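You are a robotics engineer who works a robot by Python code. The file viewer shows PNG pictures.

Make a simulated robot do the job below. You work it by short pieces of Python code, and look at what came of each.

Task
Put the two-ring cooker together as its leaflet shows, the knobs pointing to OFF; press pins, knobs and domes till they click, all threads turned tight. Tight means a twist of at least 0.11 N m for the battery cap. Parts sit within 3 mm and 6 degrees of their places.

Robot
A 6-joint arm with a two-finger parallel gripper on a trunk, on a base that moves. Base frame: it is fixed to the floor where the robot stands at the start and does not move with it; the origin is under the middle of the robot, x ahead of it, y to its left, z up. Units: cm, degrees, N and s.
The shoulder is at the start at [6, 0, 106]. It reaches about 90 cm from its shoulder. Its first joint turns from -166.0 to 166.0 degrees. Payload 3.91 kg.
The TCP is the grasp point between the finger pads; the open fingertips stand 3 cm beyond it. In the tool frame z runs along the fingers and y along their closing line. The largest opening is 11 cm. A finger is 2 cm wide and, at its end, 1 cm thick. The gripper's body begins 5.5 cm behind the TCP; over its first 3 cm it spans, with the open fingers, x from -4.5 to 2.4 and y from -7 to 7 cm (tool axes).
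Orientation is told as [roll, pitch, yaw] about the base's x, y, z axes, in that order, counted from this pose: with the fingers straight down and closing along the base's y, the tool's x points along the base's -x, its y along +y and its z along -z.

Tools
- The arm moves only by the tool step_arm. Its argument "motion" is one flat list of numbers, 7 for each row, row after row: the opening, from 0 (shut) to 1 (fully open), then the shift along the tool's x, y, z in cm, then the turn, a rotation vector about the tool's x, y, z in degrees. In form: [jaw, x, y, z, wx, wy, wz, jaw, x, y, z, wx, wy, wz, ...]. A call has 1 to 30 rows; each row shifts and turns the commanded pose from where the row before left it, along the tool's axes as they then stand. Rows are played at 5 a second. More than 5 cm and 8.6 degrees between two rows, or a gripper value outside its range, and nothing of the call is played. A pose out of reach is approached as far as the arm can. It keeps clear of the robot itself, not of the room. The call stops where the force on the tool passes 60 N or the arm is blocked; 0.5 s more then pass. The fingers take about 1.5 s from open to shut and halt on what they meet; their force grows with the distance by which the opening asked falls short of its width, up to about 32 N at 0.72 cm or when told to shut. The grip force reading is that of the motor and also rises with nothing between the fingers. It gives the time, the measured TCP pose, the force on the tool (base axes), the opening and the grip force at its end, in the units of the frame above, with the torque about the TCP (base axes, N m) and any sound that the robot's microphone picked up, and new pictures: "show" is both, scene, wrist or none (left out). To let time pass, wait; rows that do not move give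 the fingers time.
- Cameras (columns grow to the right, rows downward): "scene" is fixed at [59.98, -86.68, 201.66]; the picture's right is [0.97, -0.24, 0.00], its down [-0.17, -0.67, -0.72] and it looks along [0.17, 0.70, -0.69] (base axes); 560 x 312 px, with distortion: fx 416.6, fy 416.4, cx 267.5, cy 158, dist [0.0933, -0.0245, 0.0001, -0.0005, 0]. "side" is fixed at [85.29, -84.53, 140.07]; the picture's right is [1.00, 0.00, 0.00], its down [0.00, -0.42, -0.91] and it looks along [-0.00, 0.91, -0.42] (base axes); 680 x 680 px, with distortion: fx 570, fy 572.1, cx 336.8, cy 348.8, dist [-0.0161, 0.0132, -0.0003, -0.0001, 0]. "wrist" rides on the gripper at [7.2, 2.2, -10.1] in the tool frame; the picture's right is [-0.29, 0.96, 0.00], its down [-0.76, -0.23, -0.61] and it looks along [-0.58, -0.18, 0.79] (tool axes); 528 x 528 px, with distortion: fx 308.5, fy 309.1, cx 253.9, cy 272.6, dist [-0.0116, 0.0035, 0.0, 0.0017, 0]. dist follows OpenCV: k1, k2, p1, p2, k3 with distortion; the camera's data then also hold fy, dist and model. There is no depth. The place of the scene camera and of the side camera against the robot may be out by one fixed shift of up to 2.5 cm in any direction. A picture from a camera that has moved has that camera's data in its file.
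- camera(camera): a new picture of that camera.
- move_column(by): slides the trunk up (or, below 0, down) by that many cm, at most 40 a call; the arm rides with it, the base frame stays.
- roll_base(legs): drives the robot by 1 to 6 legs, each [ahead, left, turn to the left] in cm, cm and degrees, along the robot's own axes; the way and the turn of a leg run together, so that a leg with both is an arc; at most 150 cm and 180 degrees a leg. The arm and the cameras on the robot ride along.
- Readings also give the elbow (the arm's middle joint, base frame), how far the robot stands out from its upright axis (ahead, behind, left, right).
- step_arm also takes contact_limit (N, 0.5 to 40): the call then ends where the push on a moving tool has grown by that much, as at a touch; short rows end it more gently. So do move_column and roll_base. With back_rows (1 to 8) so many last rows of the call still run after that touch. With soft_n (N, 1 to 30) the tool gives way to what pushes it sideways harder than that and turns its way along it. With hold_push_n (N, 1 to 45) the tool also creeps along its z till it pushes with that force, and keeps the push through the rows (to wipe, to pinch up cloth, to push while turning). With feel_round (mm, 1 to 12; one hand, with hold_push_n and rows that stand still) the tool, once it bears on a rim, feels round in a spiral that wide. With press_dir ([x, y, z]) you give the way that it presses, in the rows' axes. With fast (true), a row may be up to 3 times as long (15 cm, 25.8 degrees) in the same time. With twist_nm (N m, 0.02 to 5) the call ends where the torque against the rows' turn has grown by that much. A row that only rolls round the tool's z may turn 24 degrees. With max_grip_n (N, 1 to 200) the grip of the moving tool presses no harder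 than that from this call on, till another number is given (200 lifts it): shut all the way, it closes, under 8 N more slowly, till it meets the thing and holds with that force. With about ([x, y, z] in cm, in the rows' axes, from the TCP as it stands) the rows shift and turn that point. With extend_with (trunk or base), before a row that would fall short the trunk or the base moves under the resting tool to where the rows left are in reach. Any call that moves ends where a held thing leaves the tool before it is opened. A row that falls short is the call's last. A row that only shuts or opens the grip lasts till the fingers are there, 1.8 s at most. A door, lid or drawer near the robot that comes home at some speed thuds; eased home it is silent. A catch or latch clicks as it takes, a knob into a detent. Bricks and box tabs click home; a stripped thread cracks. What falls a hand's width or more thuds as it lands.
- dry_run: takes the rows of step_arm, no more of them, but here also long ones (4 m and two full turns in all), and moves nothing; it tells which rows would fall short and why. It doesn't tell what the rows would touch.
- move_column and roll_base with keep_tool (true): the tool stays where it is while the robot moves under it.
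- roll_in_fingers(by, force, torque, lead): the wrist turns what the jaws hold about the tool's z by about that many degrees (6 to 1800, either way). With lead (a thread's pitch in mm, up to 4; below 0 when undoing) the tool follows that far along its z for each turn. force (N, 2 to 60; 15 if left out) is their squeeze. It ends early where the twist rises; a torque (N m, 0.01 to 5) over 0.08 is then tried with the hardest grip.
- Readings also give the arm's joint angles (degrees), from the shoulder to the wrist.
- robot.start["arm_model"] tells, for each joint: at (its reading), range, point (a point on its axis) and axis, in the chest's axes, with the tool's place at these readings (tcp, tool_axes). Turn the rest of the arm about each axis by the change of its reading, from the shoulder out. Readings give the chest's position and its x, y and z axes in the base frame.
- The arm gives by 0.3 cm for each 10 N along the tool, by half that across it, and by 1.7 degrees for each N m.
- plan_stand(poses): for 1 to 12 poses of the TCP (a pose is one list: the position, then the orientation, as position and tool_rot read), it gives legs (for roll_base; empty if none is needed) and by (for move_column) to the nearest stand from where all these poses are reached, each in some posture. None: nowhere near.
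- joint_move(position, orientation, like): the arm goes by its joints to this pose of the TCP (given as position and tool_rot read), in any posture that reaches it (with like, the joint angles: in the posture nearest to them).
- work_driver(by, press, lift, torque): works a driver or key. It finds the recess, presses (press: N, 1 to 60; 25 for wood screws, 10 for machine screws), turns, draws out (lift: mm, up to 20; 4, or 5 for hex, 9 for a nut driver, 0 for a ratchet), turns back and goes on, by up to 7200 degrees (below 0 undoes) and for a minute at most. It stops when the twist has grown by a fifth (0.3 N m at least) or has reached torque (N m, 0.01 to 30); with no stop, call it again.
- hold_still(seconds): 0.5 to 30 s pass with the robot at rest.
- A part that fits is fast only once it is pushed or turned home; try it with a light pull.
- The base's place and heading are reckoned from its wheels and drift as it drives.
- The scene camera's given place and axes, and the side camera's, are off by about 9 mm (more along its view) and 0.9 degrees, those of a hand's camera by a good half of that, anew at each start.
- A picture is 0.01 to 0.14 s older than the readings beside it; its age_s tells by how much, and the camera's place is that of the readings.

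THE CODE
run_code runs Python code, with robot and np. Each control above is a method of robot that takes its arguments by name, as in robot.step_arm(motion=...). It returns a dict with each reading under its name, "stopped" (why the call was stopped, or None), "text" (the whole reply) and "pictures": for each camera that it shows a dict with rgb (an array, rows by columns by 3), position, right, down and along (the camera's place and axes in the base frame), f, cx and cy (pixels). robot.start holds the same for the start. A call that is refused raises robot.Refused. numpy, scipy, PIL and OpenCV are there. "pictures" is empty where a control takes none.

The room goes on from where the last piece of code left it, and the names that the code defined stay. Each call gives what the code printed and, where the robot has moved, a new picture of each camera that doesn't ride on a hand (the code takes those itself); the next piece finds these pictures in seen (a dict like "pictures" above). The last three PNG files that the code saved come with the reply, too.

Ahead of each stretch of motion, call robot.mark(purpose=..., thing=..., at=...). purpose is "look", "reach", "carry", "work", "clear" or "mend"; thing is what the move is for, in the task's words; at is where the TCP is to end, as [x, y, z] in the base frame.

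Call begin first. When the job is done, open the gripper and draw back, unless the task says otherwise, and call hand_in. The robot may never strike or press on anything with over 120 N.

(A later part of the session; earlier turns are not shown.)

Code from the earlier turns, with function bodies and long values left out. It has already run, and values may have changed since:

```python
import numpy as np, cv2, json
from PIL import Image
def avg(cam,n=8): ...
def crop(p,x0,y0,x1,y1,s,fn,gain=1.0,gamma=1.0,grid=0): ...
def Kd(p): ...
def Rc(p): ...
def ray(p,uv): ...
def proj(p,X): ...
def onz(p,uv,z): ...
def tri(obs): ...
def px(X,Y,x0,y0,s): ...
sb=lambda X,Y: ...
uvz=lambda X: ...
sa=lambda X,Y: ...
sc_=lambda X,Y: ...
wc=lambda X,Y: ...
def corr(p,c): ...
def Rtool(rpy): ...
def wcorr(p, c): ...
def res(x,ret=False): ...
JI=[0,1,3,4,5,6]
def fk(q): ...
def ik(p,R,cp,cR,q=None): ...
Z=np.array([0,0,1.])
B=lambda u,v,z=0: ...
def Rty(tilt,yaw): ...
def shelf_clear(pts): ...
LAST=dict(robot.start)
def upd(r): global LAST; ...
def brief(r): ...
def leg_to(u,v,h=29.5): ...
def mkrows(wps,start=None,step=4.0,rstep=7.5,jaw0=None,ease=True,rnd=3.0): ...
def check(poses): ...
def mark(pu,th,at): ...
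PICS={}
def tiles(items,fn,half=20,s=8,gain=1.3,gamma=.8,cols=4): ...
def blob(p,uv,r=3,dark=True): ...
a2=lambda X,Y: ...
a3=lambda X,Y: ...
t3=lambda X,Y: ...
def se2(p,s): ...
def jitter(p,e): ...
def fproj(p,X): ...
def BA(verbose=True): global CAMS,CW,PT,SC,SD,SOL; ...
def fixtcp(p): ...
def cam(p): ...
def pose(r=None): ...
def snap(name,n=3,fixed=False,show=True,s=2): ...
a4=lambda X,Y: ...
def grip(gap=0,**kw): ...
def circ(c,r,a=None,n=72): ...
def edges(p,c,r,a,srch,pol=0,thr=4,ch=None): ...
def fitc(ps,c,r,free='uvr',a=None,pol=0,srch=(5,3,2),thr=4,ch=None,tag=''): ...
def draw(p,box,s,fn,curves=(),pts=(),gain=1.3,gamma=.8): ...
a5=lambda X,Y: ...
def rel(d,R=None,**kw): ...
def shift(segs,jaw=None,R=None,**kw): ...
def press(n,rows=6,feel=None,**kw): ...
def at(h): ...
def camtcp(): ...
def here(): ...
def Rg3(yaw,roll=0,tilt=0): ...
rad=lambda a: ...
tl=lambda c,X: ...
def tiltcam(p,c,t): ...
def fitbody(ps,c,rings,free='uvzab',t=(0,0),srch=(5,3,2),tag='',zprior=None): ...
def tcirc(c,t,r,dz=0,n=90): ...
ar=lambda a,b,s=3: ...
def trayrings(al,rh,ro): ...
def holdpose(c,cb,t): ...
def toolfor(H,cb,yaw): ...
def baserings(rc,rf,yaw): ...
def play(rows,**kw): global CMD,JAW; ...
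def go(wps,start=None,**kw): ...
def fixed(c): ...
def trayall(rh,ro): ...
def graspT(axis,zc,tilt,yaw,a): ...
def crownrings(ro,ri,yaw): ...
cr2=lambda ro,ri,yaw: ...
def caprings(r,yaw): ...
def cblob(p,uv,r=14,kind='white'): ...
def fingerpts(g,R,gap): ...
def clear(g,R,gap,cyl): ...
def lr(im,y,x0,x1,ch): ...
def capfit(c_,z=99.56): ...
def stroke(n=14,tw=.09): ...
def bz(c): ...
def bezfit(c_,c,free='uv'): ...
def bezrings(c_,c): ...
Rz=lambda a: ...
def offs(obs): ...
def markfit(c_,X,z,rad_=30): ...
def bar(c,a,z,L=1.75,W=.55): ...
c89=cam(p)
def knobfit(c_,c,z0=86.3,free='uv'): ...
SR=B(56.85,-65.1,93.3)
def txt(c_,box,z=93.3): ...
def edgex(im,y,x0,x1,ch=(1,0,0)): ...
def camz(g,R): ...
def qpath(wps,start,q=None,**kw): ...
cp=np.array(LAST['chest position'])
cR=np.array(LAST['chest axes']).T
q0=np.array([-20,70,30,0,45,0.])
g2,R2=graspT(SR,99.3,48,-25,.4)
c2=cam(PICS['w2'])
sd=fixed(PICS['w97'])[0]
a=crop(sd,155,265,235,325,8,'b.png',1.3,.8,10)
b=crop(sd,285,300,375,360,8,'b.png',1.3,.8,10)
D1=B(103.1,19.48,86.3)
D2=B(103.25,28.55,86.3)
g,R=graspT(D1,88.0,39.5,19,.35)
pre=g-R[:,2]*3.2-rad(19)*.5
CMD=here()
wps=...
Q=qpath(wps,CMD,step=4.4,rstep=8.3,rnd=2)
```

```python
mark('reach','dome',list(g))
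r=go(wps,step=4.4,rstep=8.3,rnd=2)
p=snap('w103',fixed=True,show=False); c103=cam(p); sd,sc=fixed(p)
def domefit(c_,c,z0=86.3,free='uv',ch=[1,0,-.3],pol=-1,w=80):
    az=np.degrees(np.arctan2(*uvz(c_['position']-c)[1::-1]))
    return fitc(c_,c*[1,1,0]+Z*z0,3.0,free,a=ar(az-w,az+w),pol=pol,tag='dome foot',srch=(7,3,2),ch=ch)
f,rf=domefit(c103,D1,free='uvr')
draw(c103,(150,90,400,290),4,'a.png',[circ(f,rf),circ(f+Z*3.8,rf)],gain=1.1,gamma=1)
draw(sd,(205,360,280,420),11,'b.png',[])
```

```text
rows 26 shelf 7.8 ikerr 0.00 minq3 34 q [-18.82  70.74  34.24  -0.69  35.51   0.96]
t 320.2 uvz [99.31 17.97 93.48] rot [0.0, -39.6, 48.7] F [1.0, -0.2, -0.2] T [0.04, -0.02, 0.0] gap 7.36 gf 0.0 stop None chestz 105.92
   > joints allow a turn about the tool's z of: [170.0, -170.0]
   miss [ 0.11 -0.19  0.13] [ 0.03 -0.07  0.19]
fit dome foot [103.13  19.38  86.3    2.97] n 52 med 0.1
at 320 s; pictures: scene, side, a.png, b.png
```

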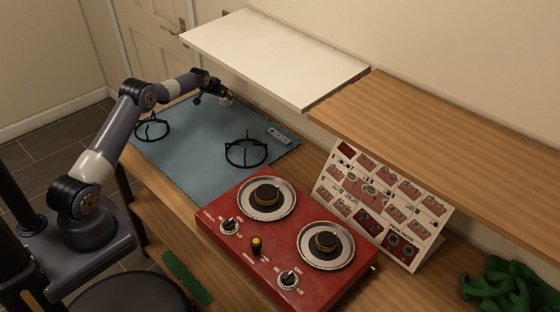

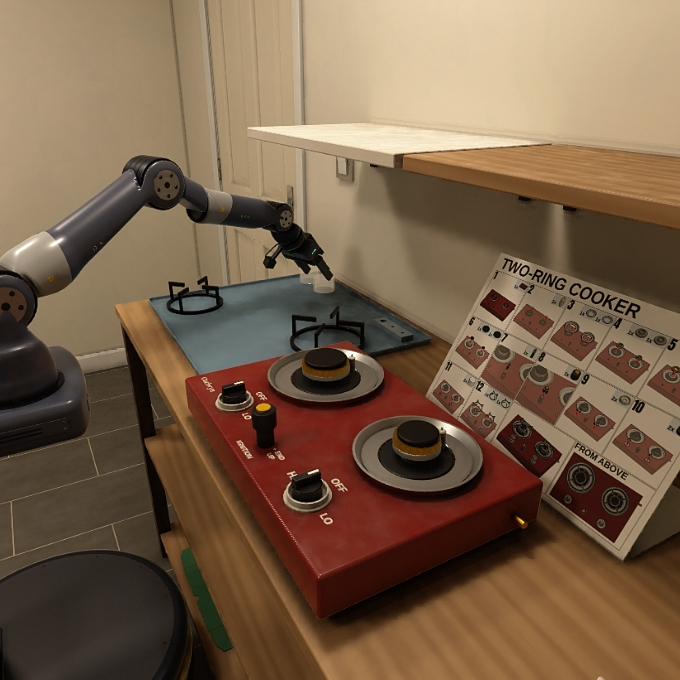

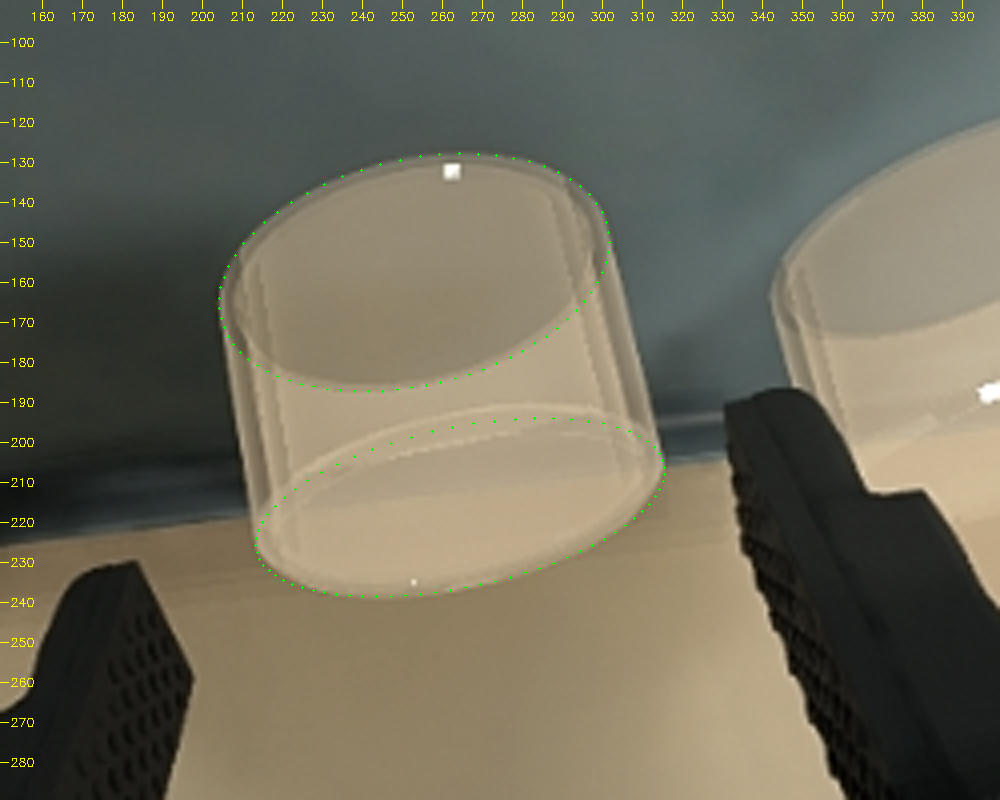

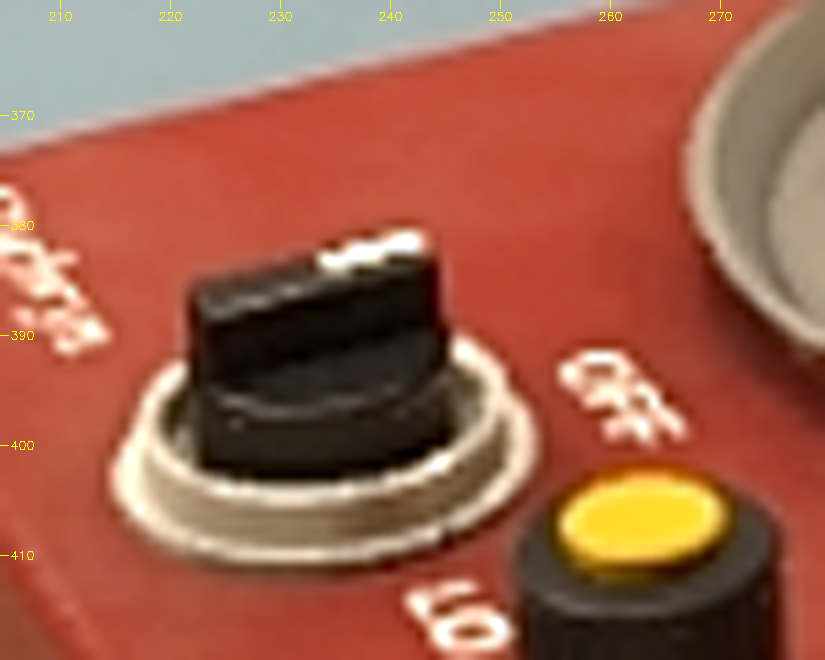

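```python
D1=B(103.15,19.39,86.3)
g,R=graspT(D1,88.0,39.6,19.2,.3)
d=g-here()[0]; print(uvz(d))
r=shift([(d*.6,1),(d*.4,1)],jaw=7.1)
p=snap('w104',show=False); c104=cam(p)
f,rf=domefit(c104,D1,free='uvr'); print(tl(c104,f))
if abs(tl(c104,f)[1])<.3:
    r=grip(0,max_grip_n=27)
    p=snap('w105',show=False); c105=cam(p)
    f,rf=domefit(c105,D1,free='uvr'); print(tl(c105,f))
    a=crop(c104,160,120,360,300,3,'a.png',1.1,1,10); b=draw(c105,(160,120,360,300),3,'a.png',[circ(f,rf),circ(f+Z*3.75,rf)],gain=1.1,gamma=1)
    Image.fromarray(np.hstack([a,b])).save('a.png')
```

```text
[ 2.38  0.94 -2.6 ]
t 321.2 uvz [101.7   18.86  91.07] rot [-0.1, -39.6, 48.7] F [0.8, 0.1, -0.6] T [0.05, 0.01, -0.02] gap 7.08 gf 0.1 stop None chestz 105.92
   > joints allow a turn about the tool's z of: [170.0, -170.0]
fit dome foot [103.    19.46  86.3    2.94] n 54 med 0.15
[2.   0.05 4.42]
t 322.2 uvz [101.68  18.82  91.06] rot [-0.2, -39.5, 48.8] F [-0.1, 0.3, 0.6] T [0.04, 0.0, 0.0] gap 5.86 gf 25.2 stop None chestz 105.92
   > mean force: [-0.22, 0.35, 0.33]
   > joints allow a turn about the tool's z of: [170.0, -170.0]
fit dome foot [103.11  19.44  86.3    2.99] n 54 med 0.14
[ 1.86 -0.01  4.65]
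at 322 s; pictures: scene, side, a.png
```

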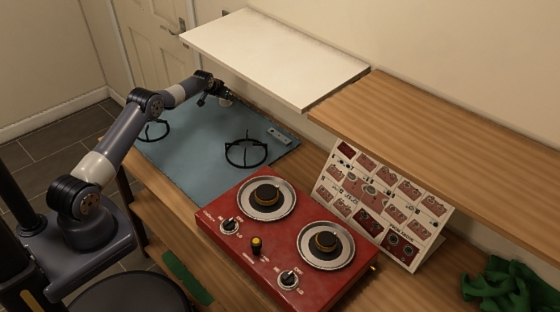

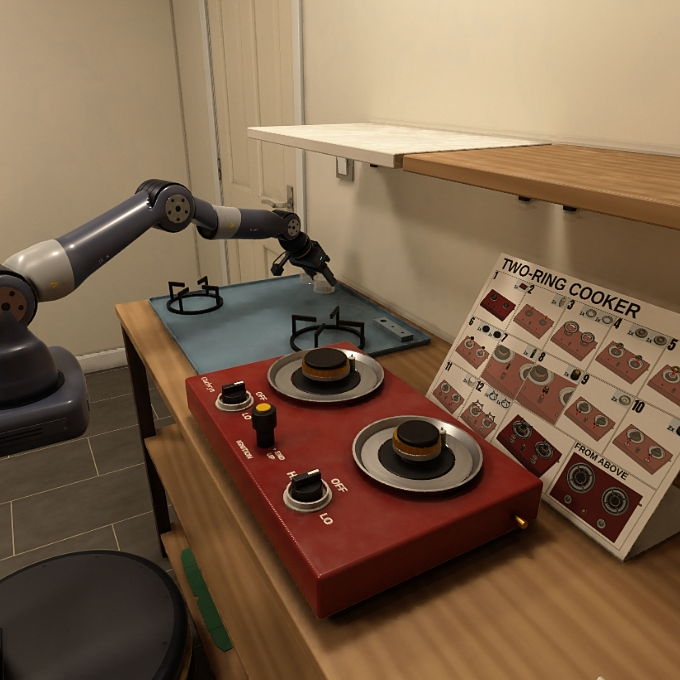

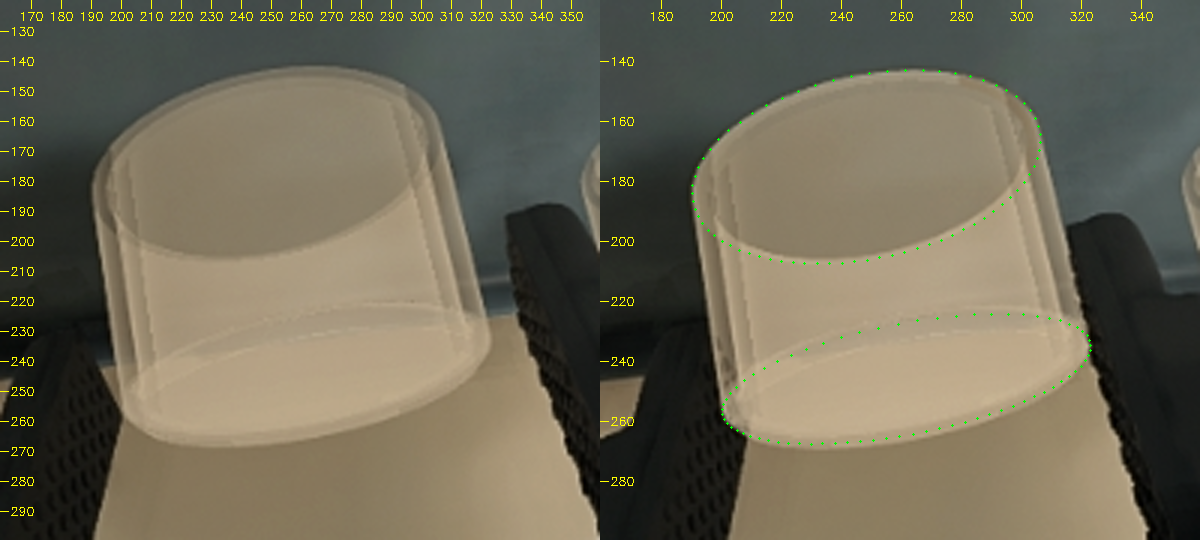

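```python
H=holdpose(c105,f,(0,0))
SL=B(56.62,-39.75,93.3)
yw=-40
g,R=toolfor(H,SL+Z*4.4,yw); print(uvz(g))
CMD=here()
wps=[(CMD[0]+B(-1.5,-.7,3.3),None,0),(B(84,4,100.5),Rz(0)@CMD[1],0),(B(65,-22,105),Rz(-20)@CMD[1],0),(g+B(1.5,4,1.6),Rz(yw+3)@CMD[1],0),(g,R,0)]
Q=qpath(wps,CMD,step=4.4); print(Q.round(0))
rows,poses=mkrows(wps,start=CMD,step=4.4)
print(np.array([uvz(p_+R_@H[0]) for p_,R_ in poses]).round(1).tolist())
```

```text
[ 55.2  -39.19 102.47]
[[101.  18.  93. -19.  74.  27.  -0.  39.   0.   0.   9.]
 [ 98.  16.  95. -18.  66.  41.   1.  34.  -1.   0.   7.]
 [ 95.  14.  96. -16.  58.  53.   3.  29.  -5.   0.   7.]
 [ 92.  11.  98. -14.  52.  64.   6.  25.  -9.   0.   7.]
 [ 89.   8.  99. -12.  46.  73.  10.  22. -15.   0.   7.]
 [ 85.   5. 100. -10.  40.  81.  16.  20. -22.   0.   8.]
 [ 83.   2. 101.  -7.  35.  88.  20.  19. -27.   0.   9.]
 [ 80.  -1. 101.  -3.  31.  94.  23.  18. -30.   0.  11.]
 [ 77.  -5. 102.   0.  26.  99.  26.  17. -35.   0.  13.]
 [ 75.  -8. 103.   5.  23. 104.  30.  17. -40.   0.  15.]
 [ 72. -12. 103.  10.  19. 107.  34.  18. -46.   0.  17.]
 [ 70. -15. 104.  16.  16. 110.  38.  20. -51.   0.  20.]
 [ 67. -19. 104.  22.  13. 113.  41.  23. -57.   0.  22.]
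 [ 65. -22. 105.  29.  11. 114.  43.  25. -62.   0.  24.]
 [ 62. -26. 105.  36.  10. 115.  45.  26. -65.   0.  27.]
 [ 60. -30. 104.  43.  10. 115.  47.  27. -68.   0.  29.]
 [ 58. -34. 104.  49.  11. 115.  48.  28. -71.   0.  31.]
 [ 56. -37. 103.  55.  14. 113.  51.  28. -76.   0.  33.]
 [ 55. -39. 102.  58.  17. 112.  53.  28. -79.   0.  33.]]
[[102.2, 19.0, 88.2], [99.5, 16.9, 90.4], [96.4, 14.1, 91.6], [93.2, 11.3, 92.8], [90.1, 8.5, 94.0], [86.9, 5.7, 95.2], [84.1, 2.5, 96.1], [81.5, -1.0, 96.7], [79.0, -4.6, 97.3], [76.4, -8.2, 97.9], [73.9, -11.7, 98.5], [71.4, -15.3, 99.1], [68.8, -18.9, 99.7], [66.3, -22.5, 100.1], [63.9, -26.3, 99.9], [61.6, -30.1, 99.7], [59.2, -33.9, 99.4], [57.4, -37.8, 98.5], [56.6, -39.8, 97.7]]
at 322 s; pictures: none, as the robot has not moved
```

```python
mark('carry','dome',list(g-Z*4))
r=go(wps,step=4.4)
p=snap('w106',fixed=True,show=False); c106=cam(p); sd,sc=fixed(p); print(at(H[0]))
bb=c106['tcp']+c106['R']@H[0]
az=np.degrees(np.arctan2(*uvz(c106['position']-SL)[1::-1]))
tf,rf=fitc(c106,SL+Z*.2,2.98,'uvr',a=ar(az-100,az+100),pol=-1,tag='flange',ch=[0,1,1],srch=(8,4,2))
draw(c106,(160,50,360,290),4,'a.png',[circ(bb,3),circ(tf,rf)],gain=1.1,gamma=1)
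draw(sd,(200,345,270,420),11,'b.png',[circ(bb,3)])
```

```text
rows 19 shelf 6.7 ikerr 0.00 minq3 27 q [ 57.67  16.64 112.13  53.36  27.86 -79.27]
t 327.1 uvz [ 54.99 -39.03 102.24] rot [0.3, -39.6, 8.1] F [-0.6, -0.6, -0.6] T [-0.03, 0.02, -0.01] gap 5.86 gf 24.6 stop None chestz 105.88
   > joints allow a turn about the tool's z of: [250.0, -90.0]
   miss [-0.19  0.12 -0.26] [ 0.34  0.01 -0.4 ]
[ 56.44 -39.62  97.44]
fit flange [ 56.94 -40.01  93.5    3.01] n 67 med 0.12
at 327 s; pictures: scene, side, a.png, b.png
```

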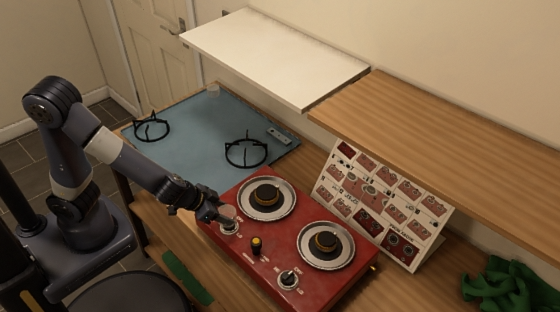

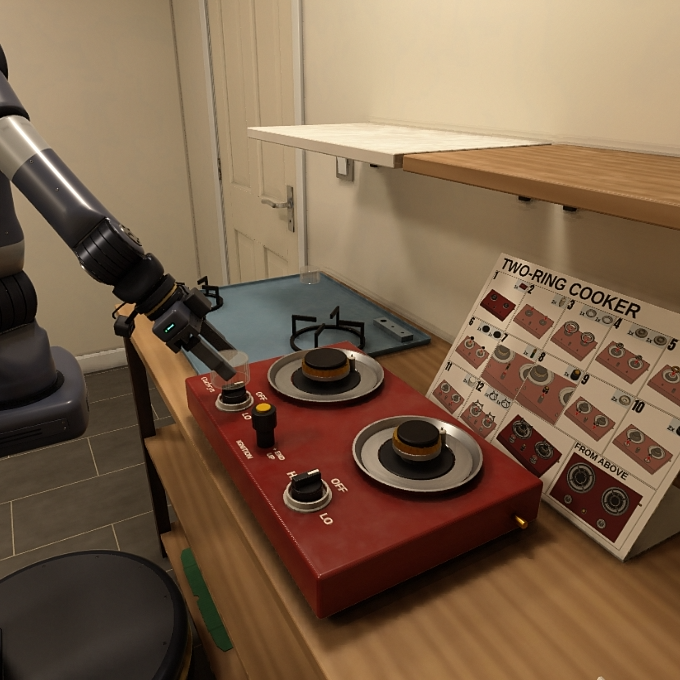

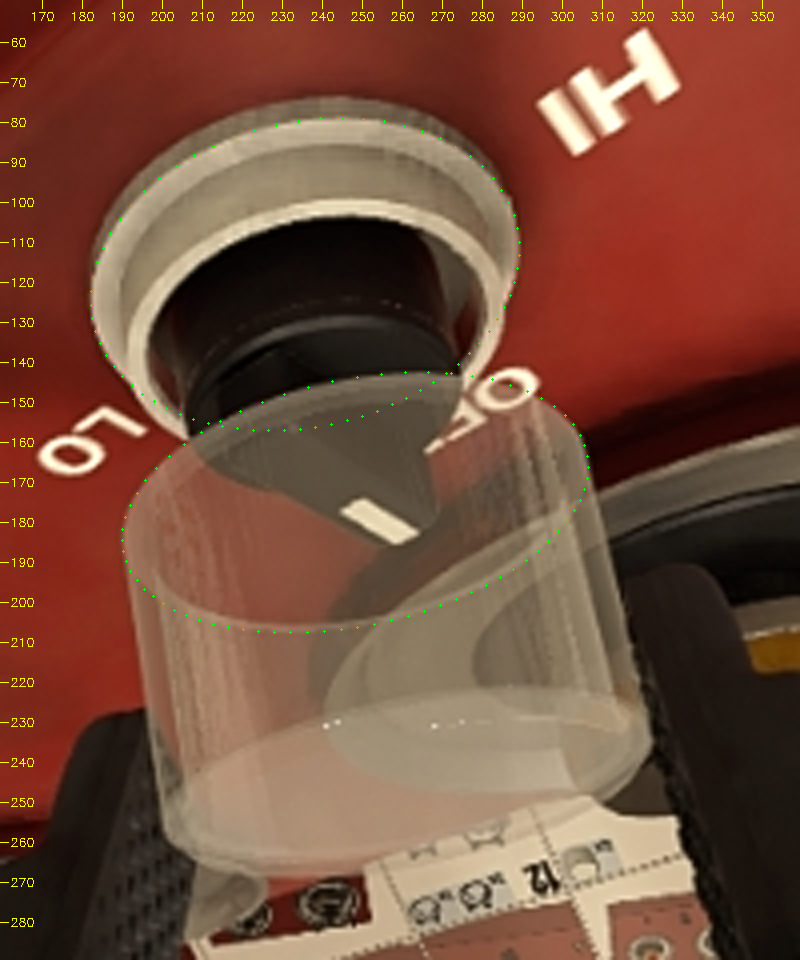

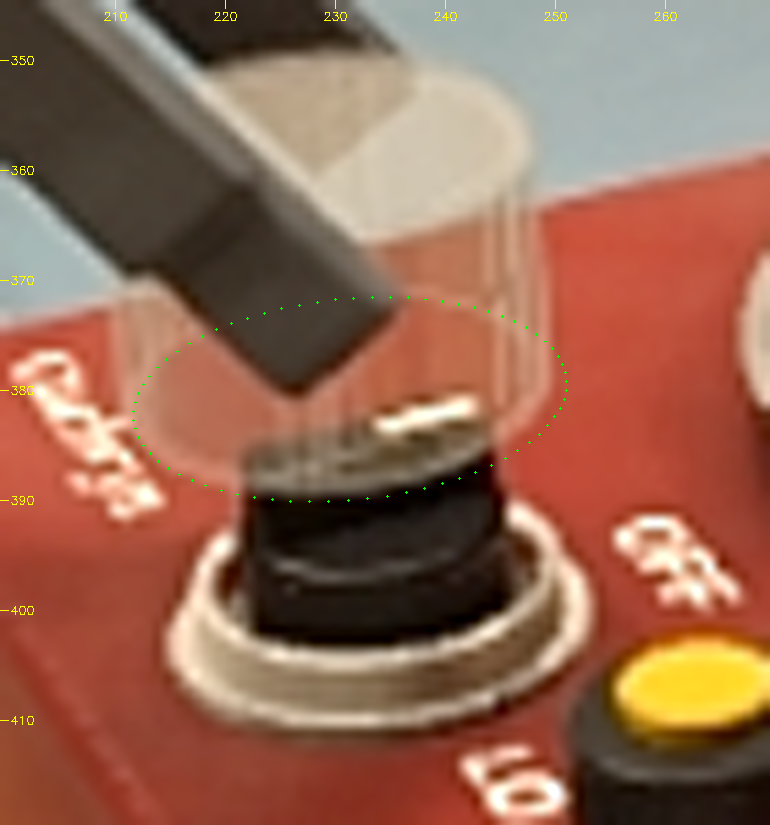

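```python
d=offs([(c106,bb,0,tf,0),(sd,(230.05,380),97.55,(234.0,401),93.55)])
r=shift([(d+Z*-.5,1),(B(0,0,-2.1),3)],contact_limit=3)
p=snap('w107',fixed=True,show=False); c107=cam(p); sd,sc=fixed(p); print(at(H[0]))
bb=c107['tcp']+c107['R']@H[0]
tf,rf=fitc(c107,tf,3.0,'uv',a=ar(az-80,az+80),pol=-1,tag='flange',ch=[0,1,1],srch=(5,3,2))
draw(c107,(170,100,340,280),6,'a.png',[circ(bb,3),circ(tf,rf)],gain=1.1,gamma=1)
draw(sd,(200,355,270,420),12,'b.png',[])
```

```text
held [ 56.46 -39.67  97.41] target [ 56.94 -40.01  93.5 ] across -0.06 along 0.59
  held [ 56.26 -39.65  97.55] target [ 56.69 -39.35  93.55] across -0.32 along 0.41
  shift [ 0.27 -0.23  0.  ]
t 328.7 uvz [ 55.32 -39.19  99.57] rot [0.3, -39.4, 8.2] F [-0.1, 0.1, 0.6] T [0.0, -0.04, -0.01] gap 5.86 gf 24.8 stop None chestz 105.88
   > joints allow a turn about the tool's z of: [260.0, -80.0]
[ 56.8  -39.74  94.79]
fit flange [ 56.93 -39.87  93.5    3.  ] n 54 med 0.16
at 329 s; pictures: scene, side, a.png, b.png
```

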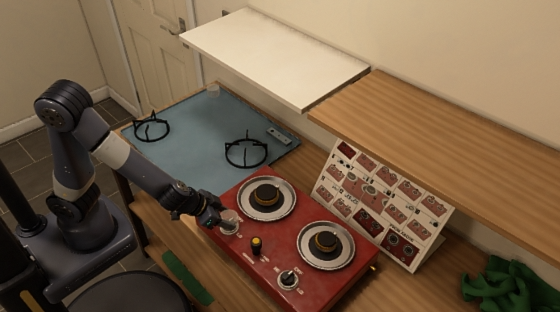

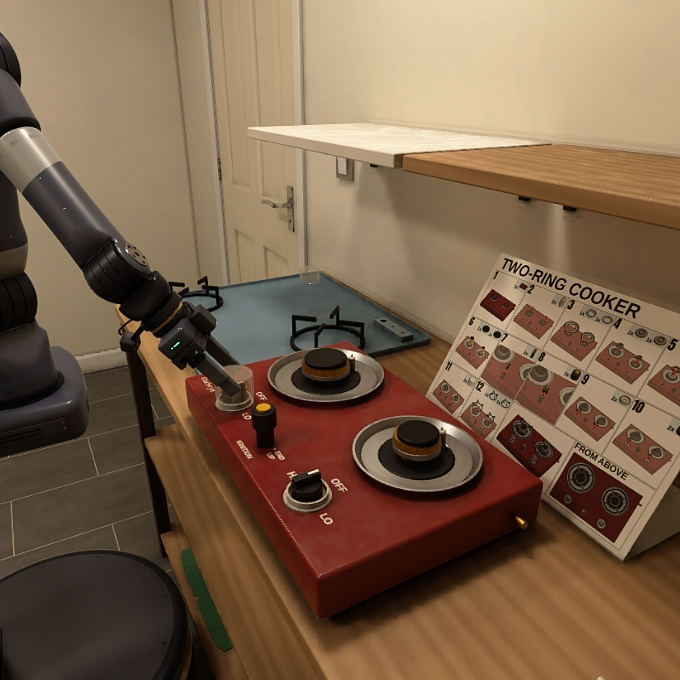

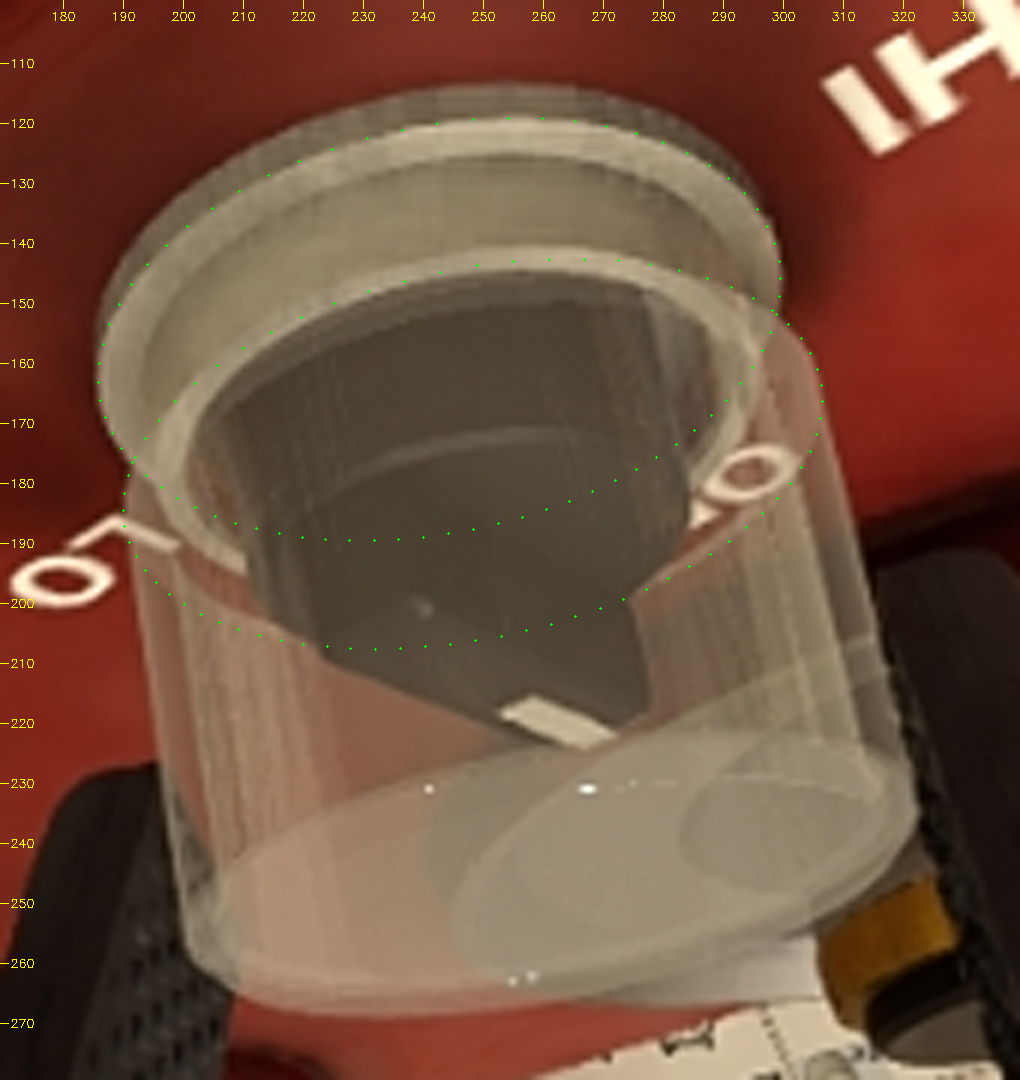

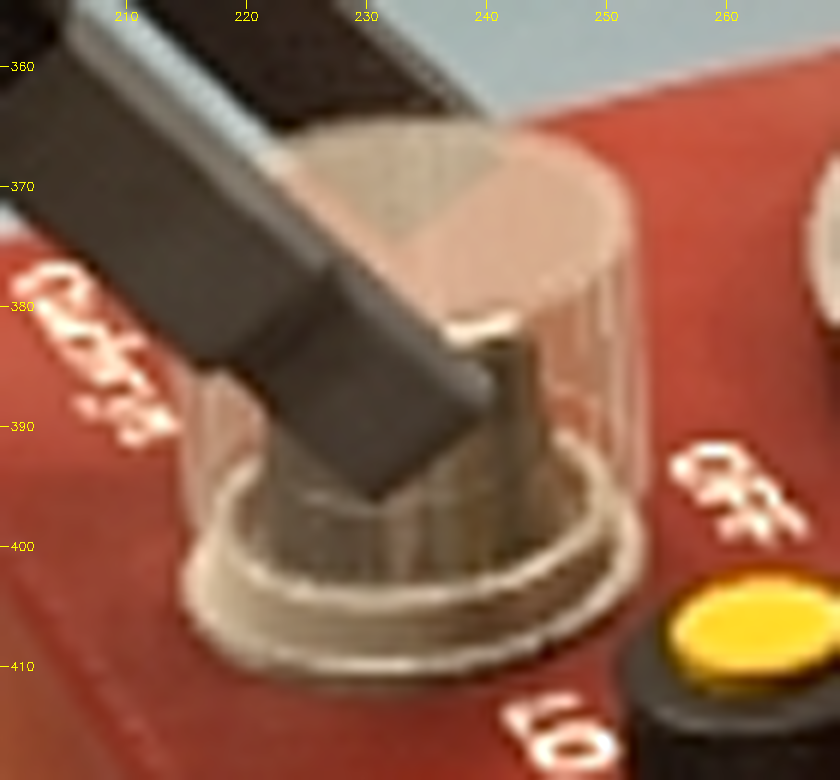

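```python
d=offs([(c107,bb,0,tf,0),(sd,(234.15,393),95.05,(234.0,401),93.55)])
r=shift([(d+Z*-.1,1),(B(0,0,-1.4),7)],contact_limit=4); print(at(H[0]))
mark('work','dome',list(here()[0]*[1,1,0]+Z*98.3))
r=press(22,rows=6,feel=3)
p=snap('w108',fixed=True,show=False); c108=cam(p); sd,sc=fixed(p); print(at(H[0]))
bb=c108['tcp']+c108['R']@H[0]
draw(c108,(170,100,340,280),6,'a.png',[circ(bb,3)],gain=1.1,gamma=1)
draw(sd,(200,355,270,420),12,'b.png',[])
```

```text
held [ 56.87 -39.76  94.79] target [ 56.93 -39.87  93.5 ] across -0.07 along 0.11
  held [ 56.77 -39.51  95.05] target [ 56.69 -39.35  93.55] across 0.13 along 0.13
  shift [-0.14 -0.01  0.  ]
t 330.9 uvz [ 55.22 -39.21  98.53] rot [0.3, -39.4, 8.2] F [0.6, -0.5, -0.7] T [-0.05, -0.04, 0.0] gap 5.86 gf 25.5 stop stopped in row 8: the force on the tool changed by as much as was asked; the commanded pose now lies on the row's line, as far along as the tool got chestz 105.88
   > joints allow a turn about the tool's z of: [260.0, -80.0]
   > heard: snap
   > stopped in row 8: the force on the tool changed by as much as was asked; the commanded pose now lies on the row's line, as far along as the tool got
[ 56.66 -39.77  93.74]
t 338.4 uvz [ 55.3  -39.4   98.42] rot [0.8, -41.0, 7.8] F [-2.2, 0.4, 1.5] T [0.0, -0.01, -0.01] gap 5.86 gf 24.9 stop stopped in row 6: it sank and bears again, or is held from two sides; the commanded pose is now the measured one chestz 105.86
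   > mean force: [-0.15, -0.51, 8.81]
   > joints allow a turn about the tool's z of: [270.0, -70.0]
   > the tool went since the first touch: [0.07, -0.17, -0.07]
   > stopped in row 6: it sank and bears again, or is held from two sides; the commanded pose is now the measured one
[ 56.85 -39.95  93.69]
at 338 s; pictures: scene, side, a.png, b.png
```

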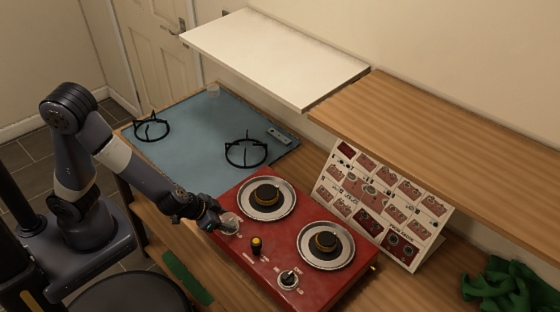

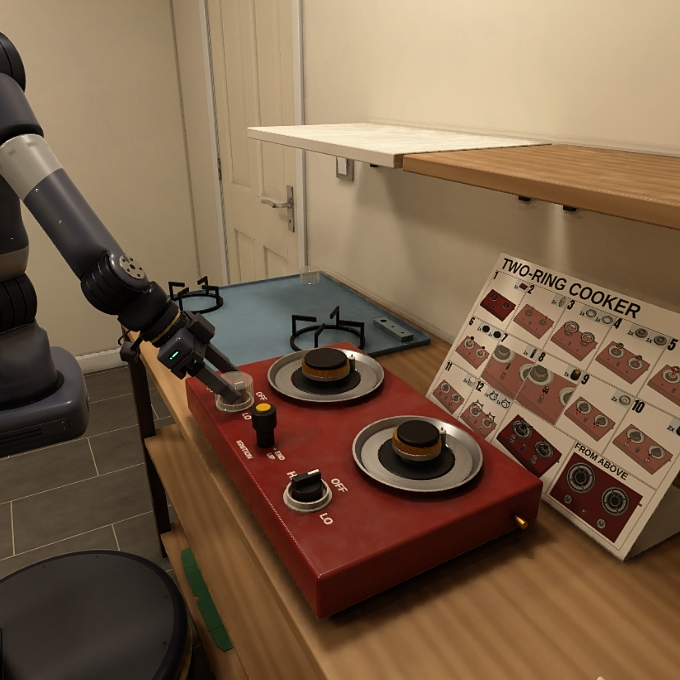

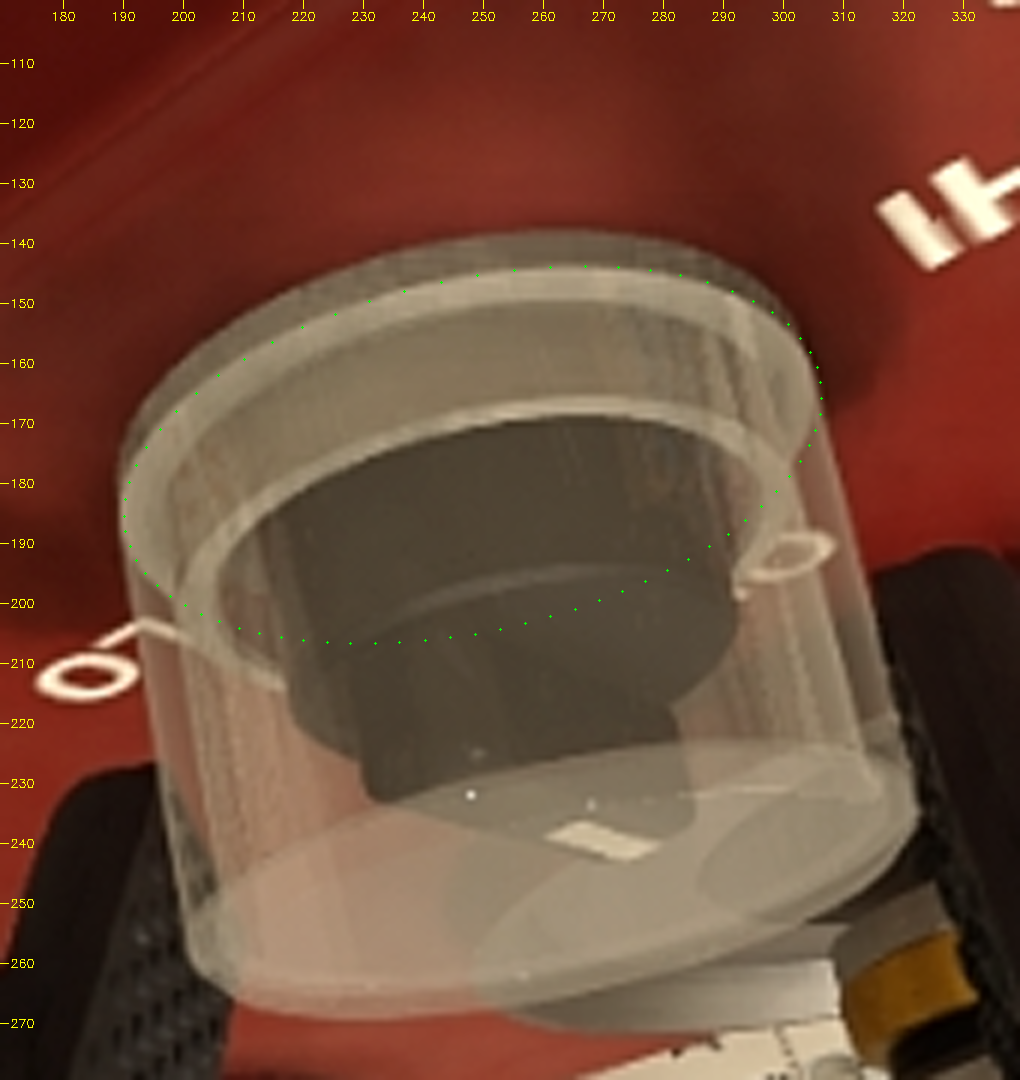

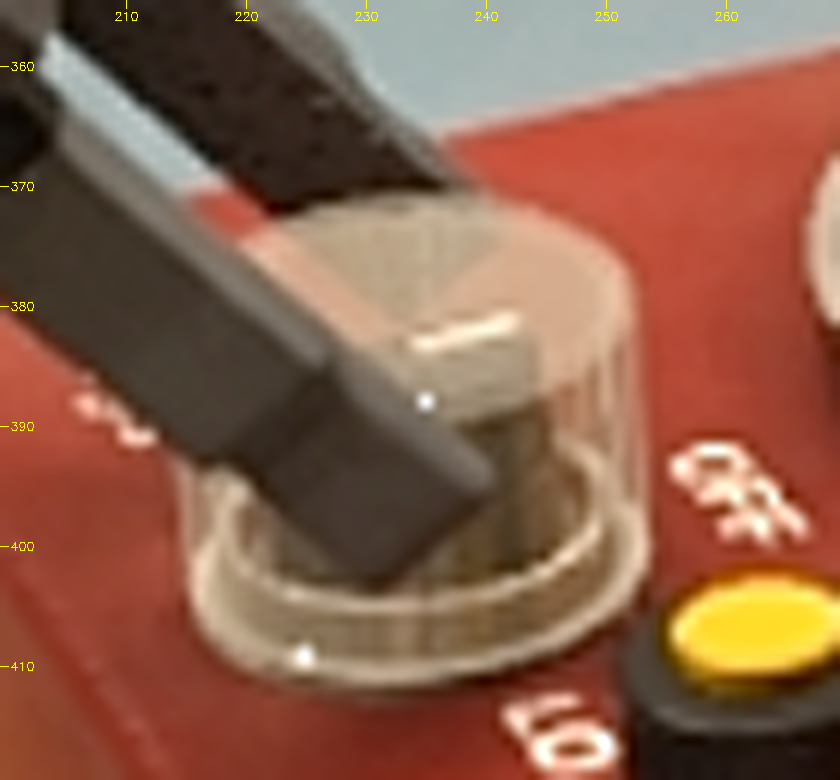

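```python
r=shift([(B(0,0,.22),2),(B(0,0,0),2)]); print(at(H[0]))
p=snap('w109',fixed=True,show=False); c109=cam(p); sd,sc=fixed(p)
draw(c109,(170,100,340,280),6,'a.png',[],gain=1.1,gamma=1)
draw(sd,(200,355,270,420),12,'b.png',[])
```

```text
t 339.2 uvz [ 55.21 -39.33  98.53] rot [1.0, -41.0, 7.6] F [-0.4, 0.5, -1.3] T [0.03, 0.05, 0.05] gap 5.86 gf 25.2 stop None chestz 105.88
   > mean force: [-0.67, 0.16, -1.42]
   > joints allow a turn about the tool's z of: [270.0, -70.0]
[ 56.84 -39.88  93.77]
at 339 s; pictures: scene, side, a.png, b.png
```

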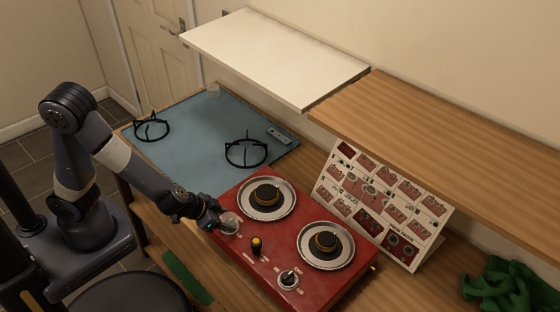

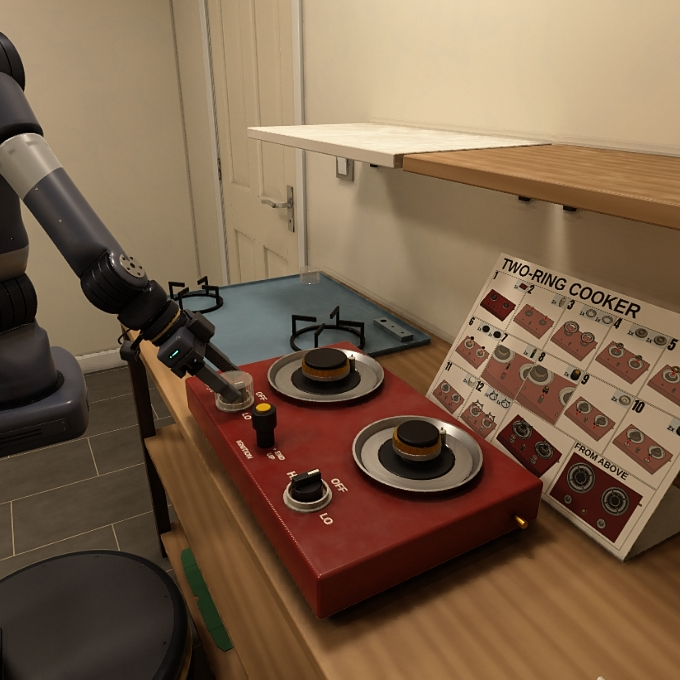

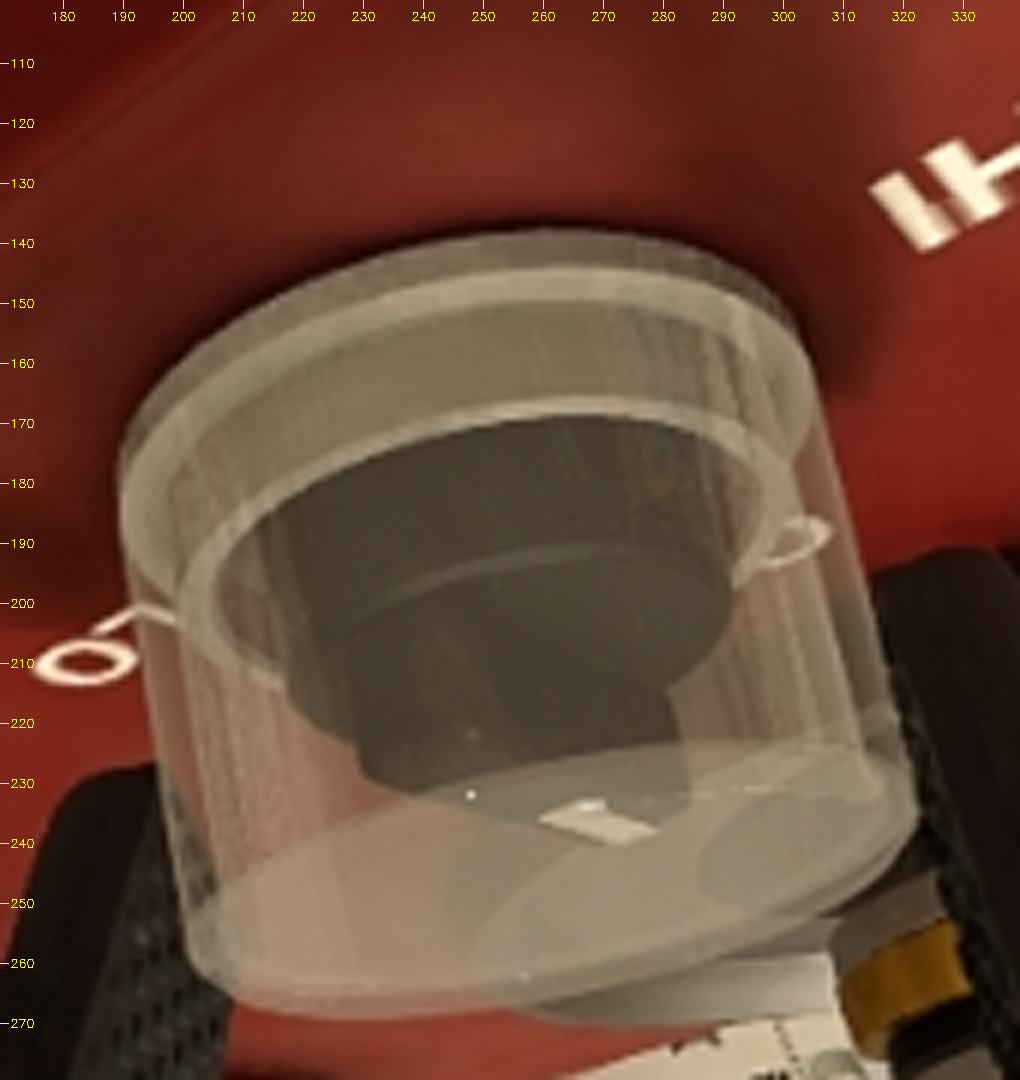

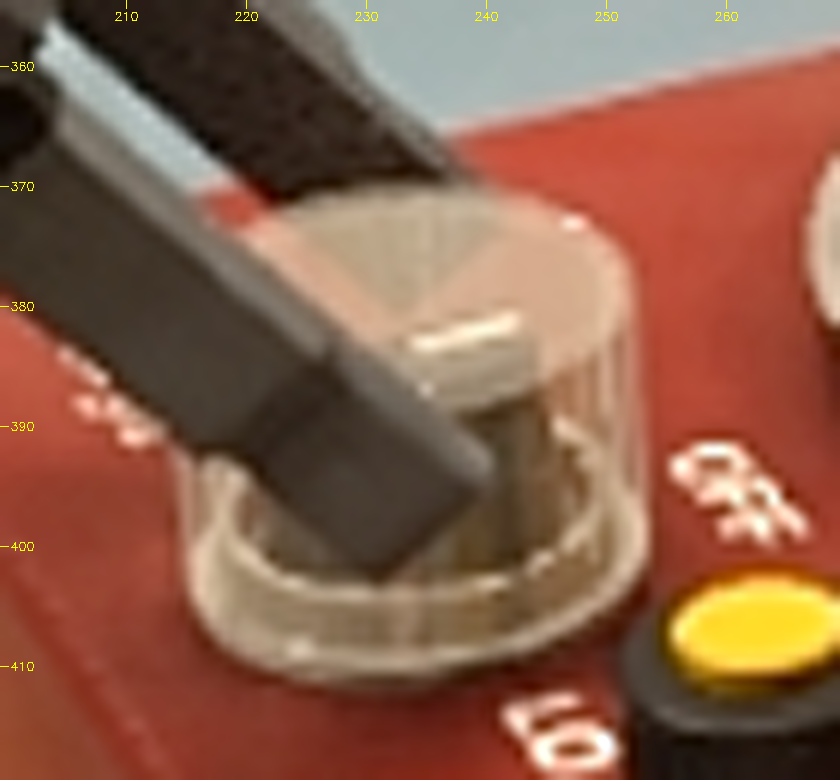

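```python
mark('clear','dome',list(here()[0]+Z*3))
R=here()[1]
r=play([[0,*(R.T@B(0,0,-.14)),0,0,0],[7.3/11,0,0,0,0,0,0]])
f2,_=domefit(c103,D2,free='uv',w=60)
D2=B(103.22,28.48,86.3)
g,R=graspT(D2,87.8,50,25,.25); print(uvz(g),clear(g,R,7.3,[(D2,3.0,90.1)]))
pre=g-R[:,2]*3.6-rad(25)*.4
CMD=here()
wps=[(CMD[0]+B(-.6,.3,3.6),None,7.3),(B(65,-22,103.5),Rg3(5,0,42),7.3),(B(85,9,98.5),Rg3(24,0,46),7.3),(pre+B(-2.5,-2.2,1.6),R,7.3),(pre,R,7.3)]
Q=qpath(wps+[(g,R,7.3)],CMD,step=4.4); print(Q.round(0))
```

```text
t 339.9 uvz [ 55.36 -39.5   98.46] rot [0.9, -41.0, 7.7] F [-0.9, 0.4, 0.4] T [-0.01, 0.0, -0.01] gap 7.27 gf 0.1 stop None chestz 105.89
   > joints allow a turn about the tool's z of: [270.0, -70.0]
fit dome foot [103.17  28.37  86.3    3.  ] n 39 med 0.14
[101.47  27.66  90.46] ([0.75], None)
[[ 55. -39. 101.  58.  19. 114.  64.  26. -90.   0.  35.]
 [ 56. -37. 102.  55.  16. 115.  60.  28. -86.   0.  33.]
 [ 58. -33. 103.  49.  14. 116.  60.  28. -86.   0.  31.]
 [ 61. -29. 103.  43.  13. 116.  59.  28. -85.   0.  29.]
 [ 63. -25. 103.  37.  13. 116.  59.  27. -84.   0.  27.]
 [ 65. -22. 103.  31.  14. 115.  59.  27. -83.   0.  25.]
 [ 68. -18. 103.  24.  16. 114.  61.  23. -82.   0.  23.]
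 [ 70. -14. 102.  17.  18. 113.  63.  20. -81.   0.  21.]
 [ 72. -11. 102.  11.  21. 110.  64.  17. -79.   0.  19.]
 [ 75.  -7. 101.   5.  24. 107.  65.  14. -77.   0.  17.]
 [ 77.  -3. 100.   0.  28. 103.  63.  12. -74.   0.  16.]
 [ 79.   0. 100.  -4.  32.  98.  60.  11. -69.   0.  14.]
 [ 82.   4.  99.  -8.  36.  93.  54.  11. -62.   0.  13.]
 [ 84.   8.  99. -11.  40.  87.  46.  11. -54.   0.  12.]
 [ 87.  11.  98. -14.  45.  81.  37.  11. -43.   0.  11.]
 [ 89.  15.  97. -17.  50.  73.  26.  11. -30.   0.  10.]
 [ 92.  18.  96. -20.  55.  65.  15.  12. -17.   0.  10.]
 [ 94.  21.  95. -22.  61.  55.   6.  14.  -8.   0.  10.]
 [ 97.  25.  94. -24.  68.  44.   1.  18.  -2.   0.  11.]
 [100.  27.  92. -24.  77.  28.  -0.  24.   0.   0.  13.]
 [101.  28.  90. -24.  83.  18.  -0.  29.   0.   0.  15.]]
at 340 s; pictures: scene, side
```

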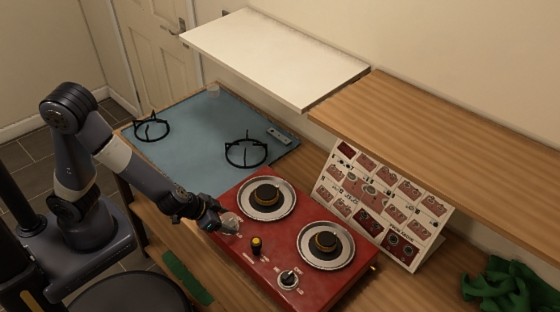

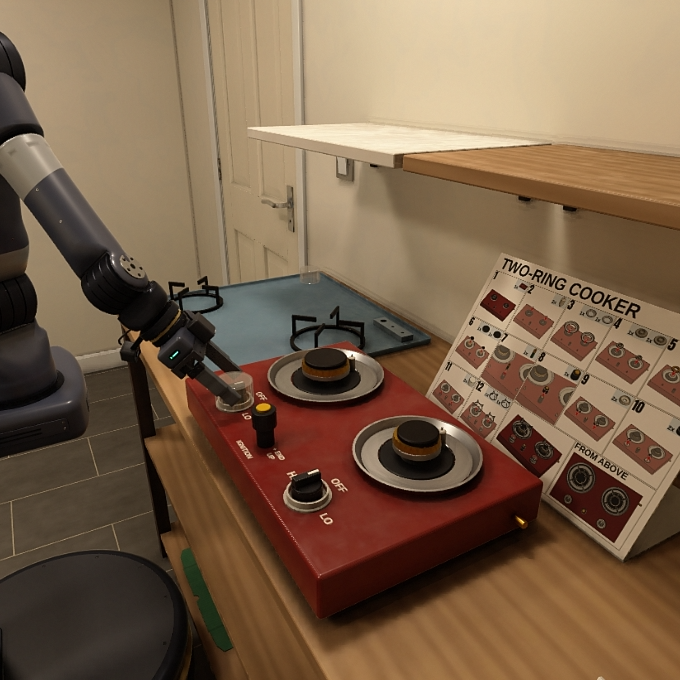

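```python
mark('reach','dome',list(g))
r=go(wps,step=4.4,rnd=2.2)
p=snap('w110',fixed=True,show=False); c110=cam(p); sd,sc=fixed(p)
f,rf=domefit(c110,D2,free='uvr')
draw(c110,(150,60,400,290),4,'a.png',[circ(f,rf),circ(f+Z*3.75,rf)],gain=1.1,gamma=1)
draw(sd,(200,355,270,420),12,'b.png',[])
```

```text
rows 21 shelf 10.1 ikerr 0.00 minq3 35 q [-24.37  73.35  34.76  -0.28  21.92   0.31]
t 345.2 uvz [98.78 26.46 92.9 ] rot [-0.1, -49.9, 54.6] F [-0.1, -0.4, -0.1] T [0.02, 0.02, 0.04] gap 7.27 gf 0.1 stop None chestz 105.94
   > joints allow a turn about the tool's z of: [170.0, -170.0]
   miss [0.21 0.13 0.06] [-0.17  0.04  0.04]
fit dome foot [103.17  28.48  86.3    2.99] n 51 med 0.13
at 345 s; pictures: scene, side, a.png, b.png
```

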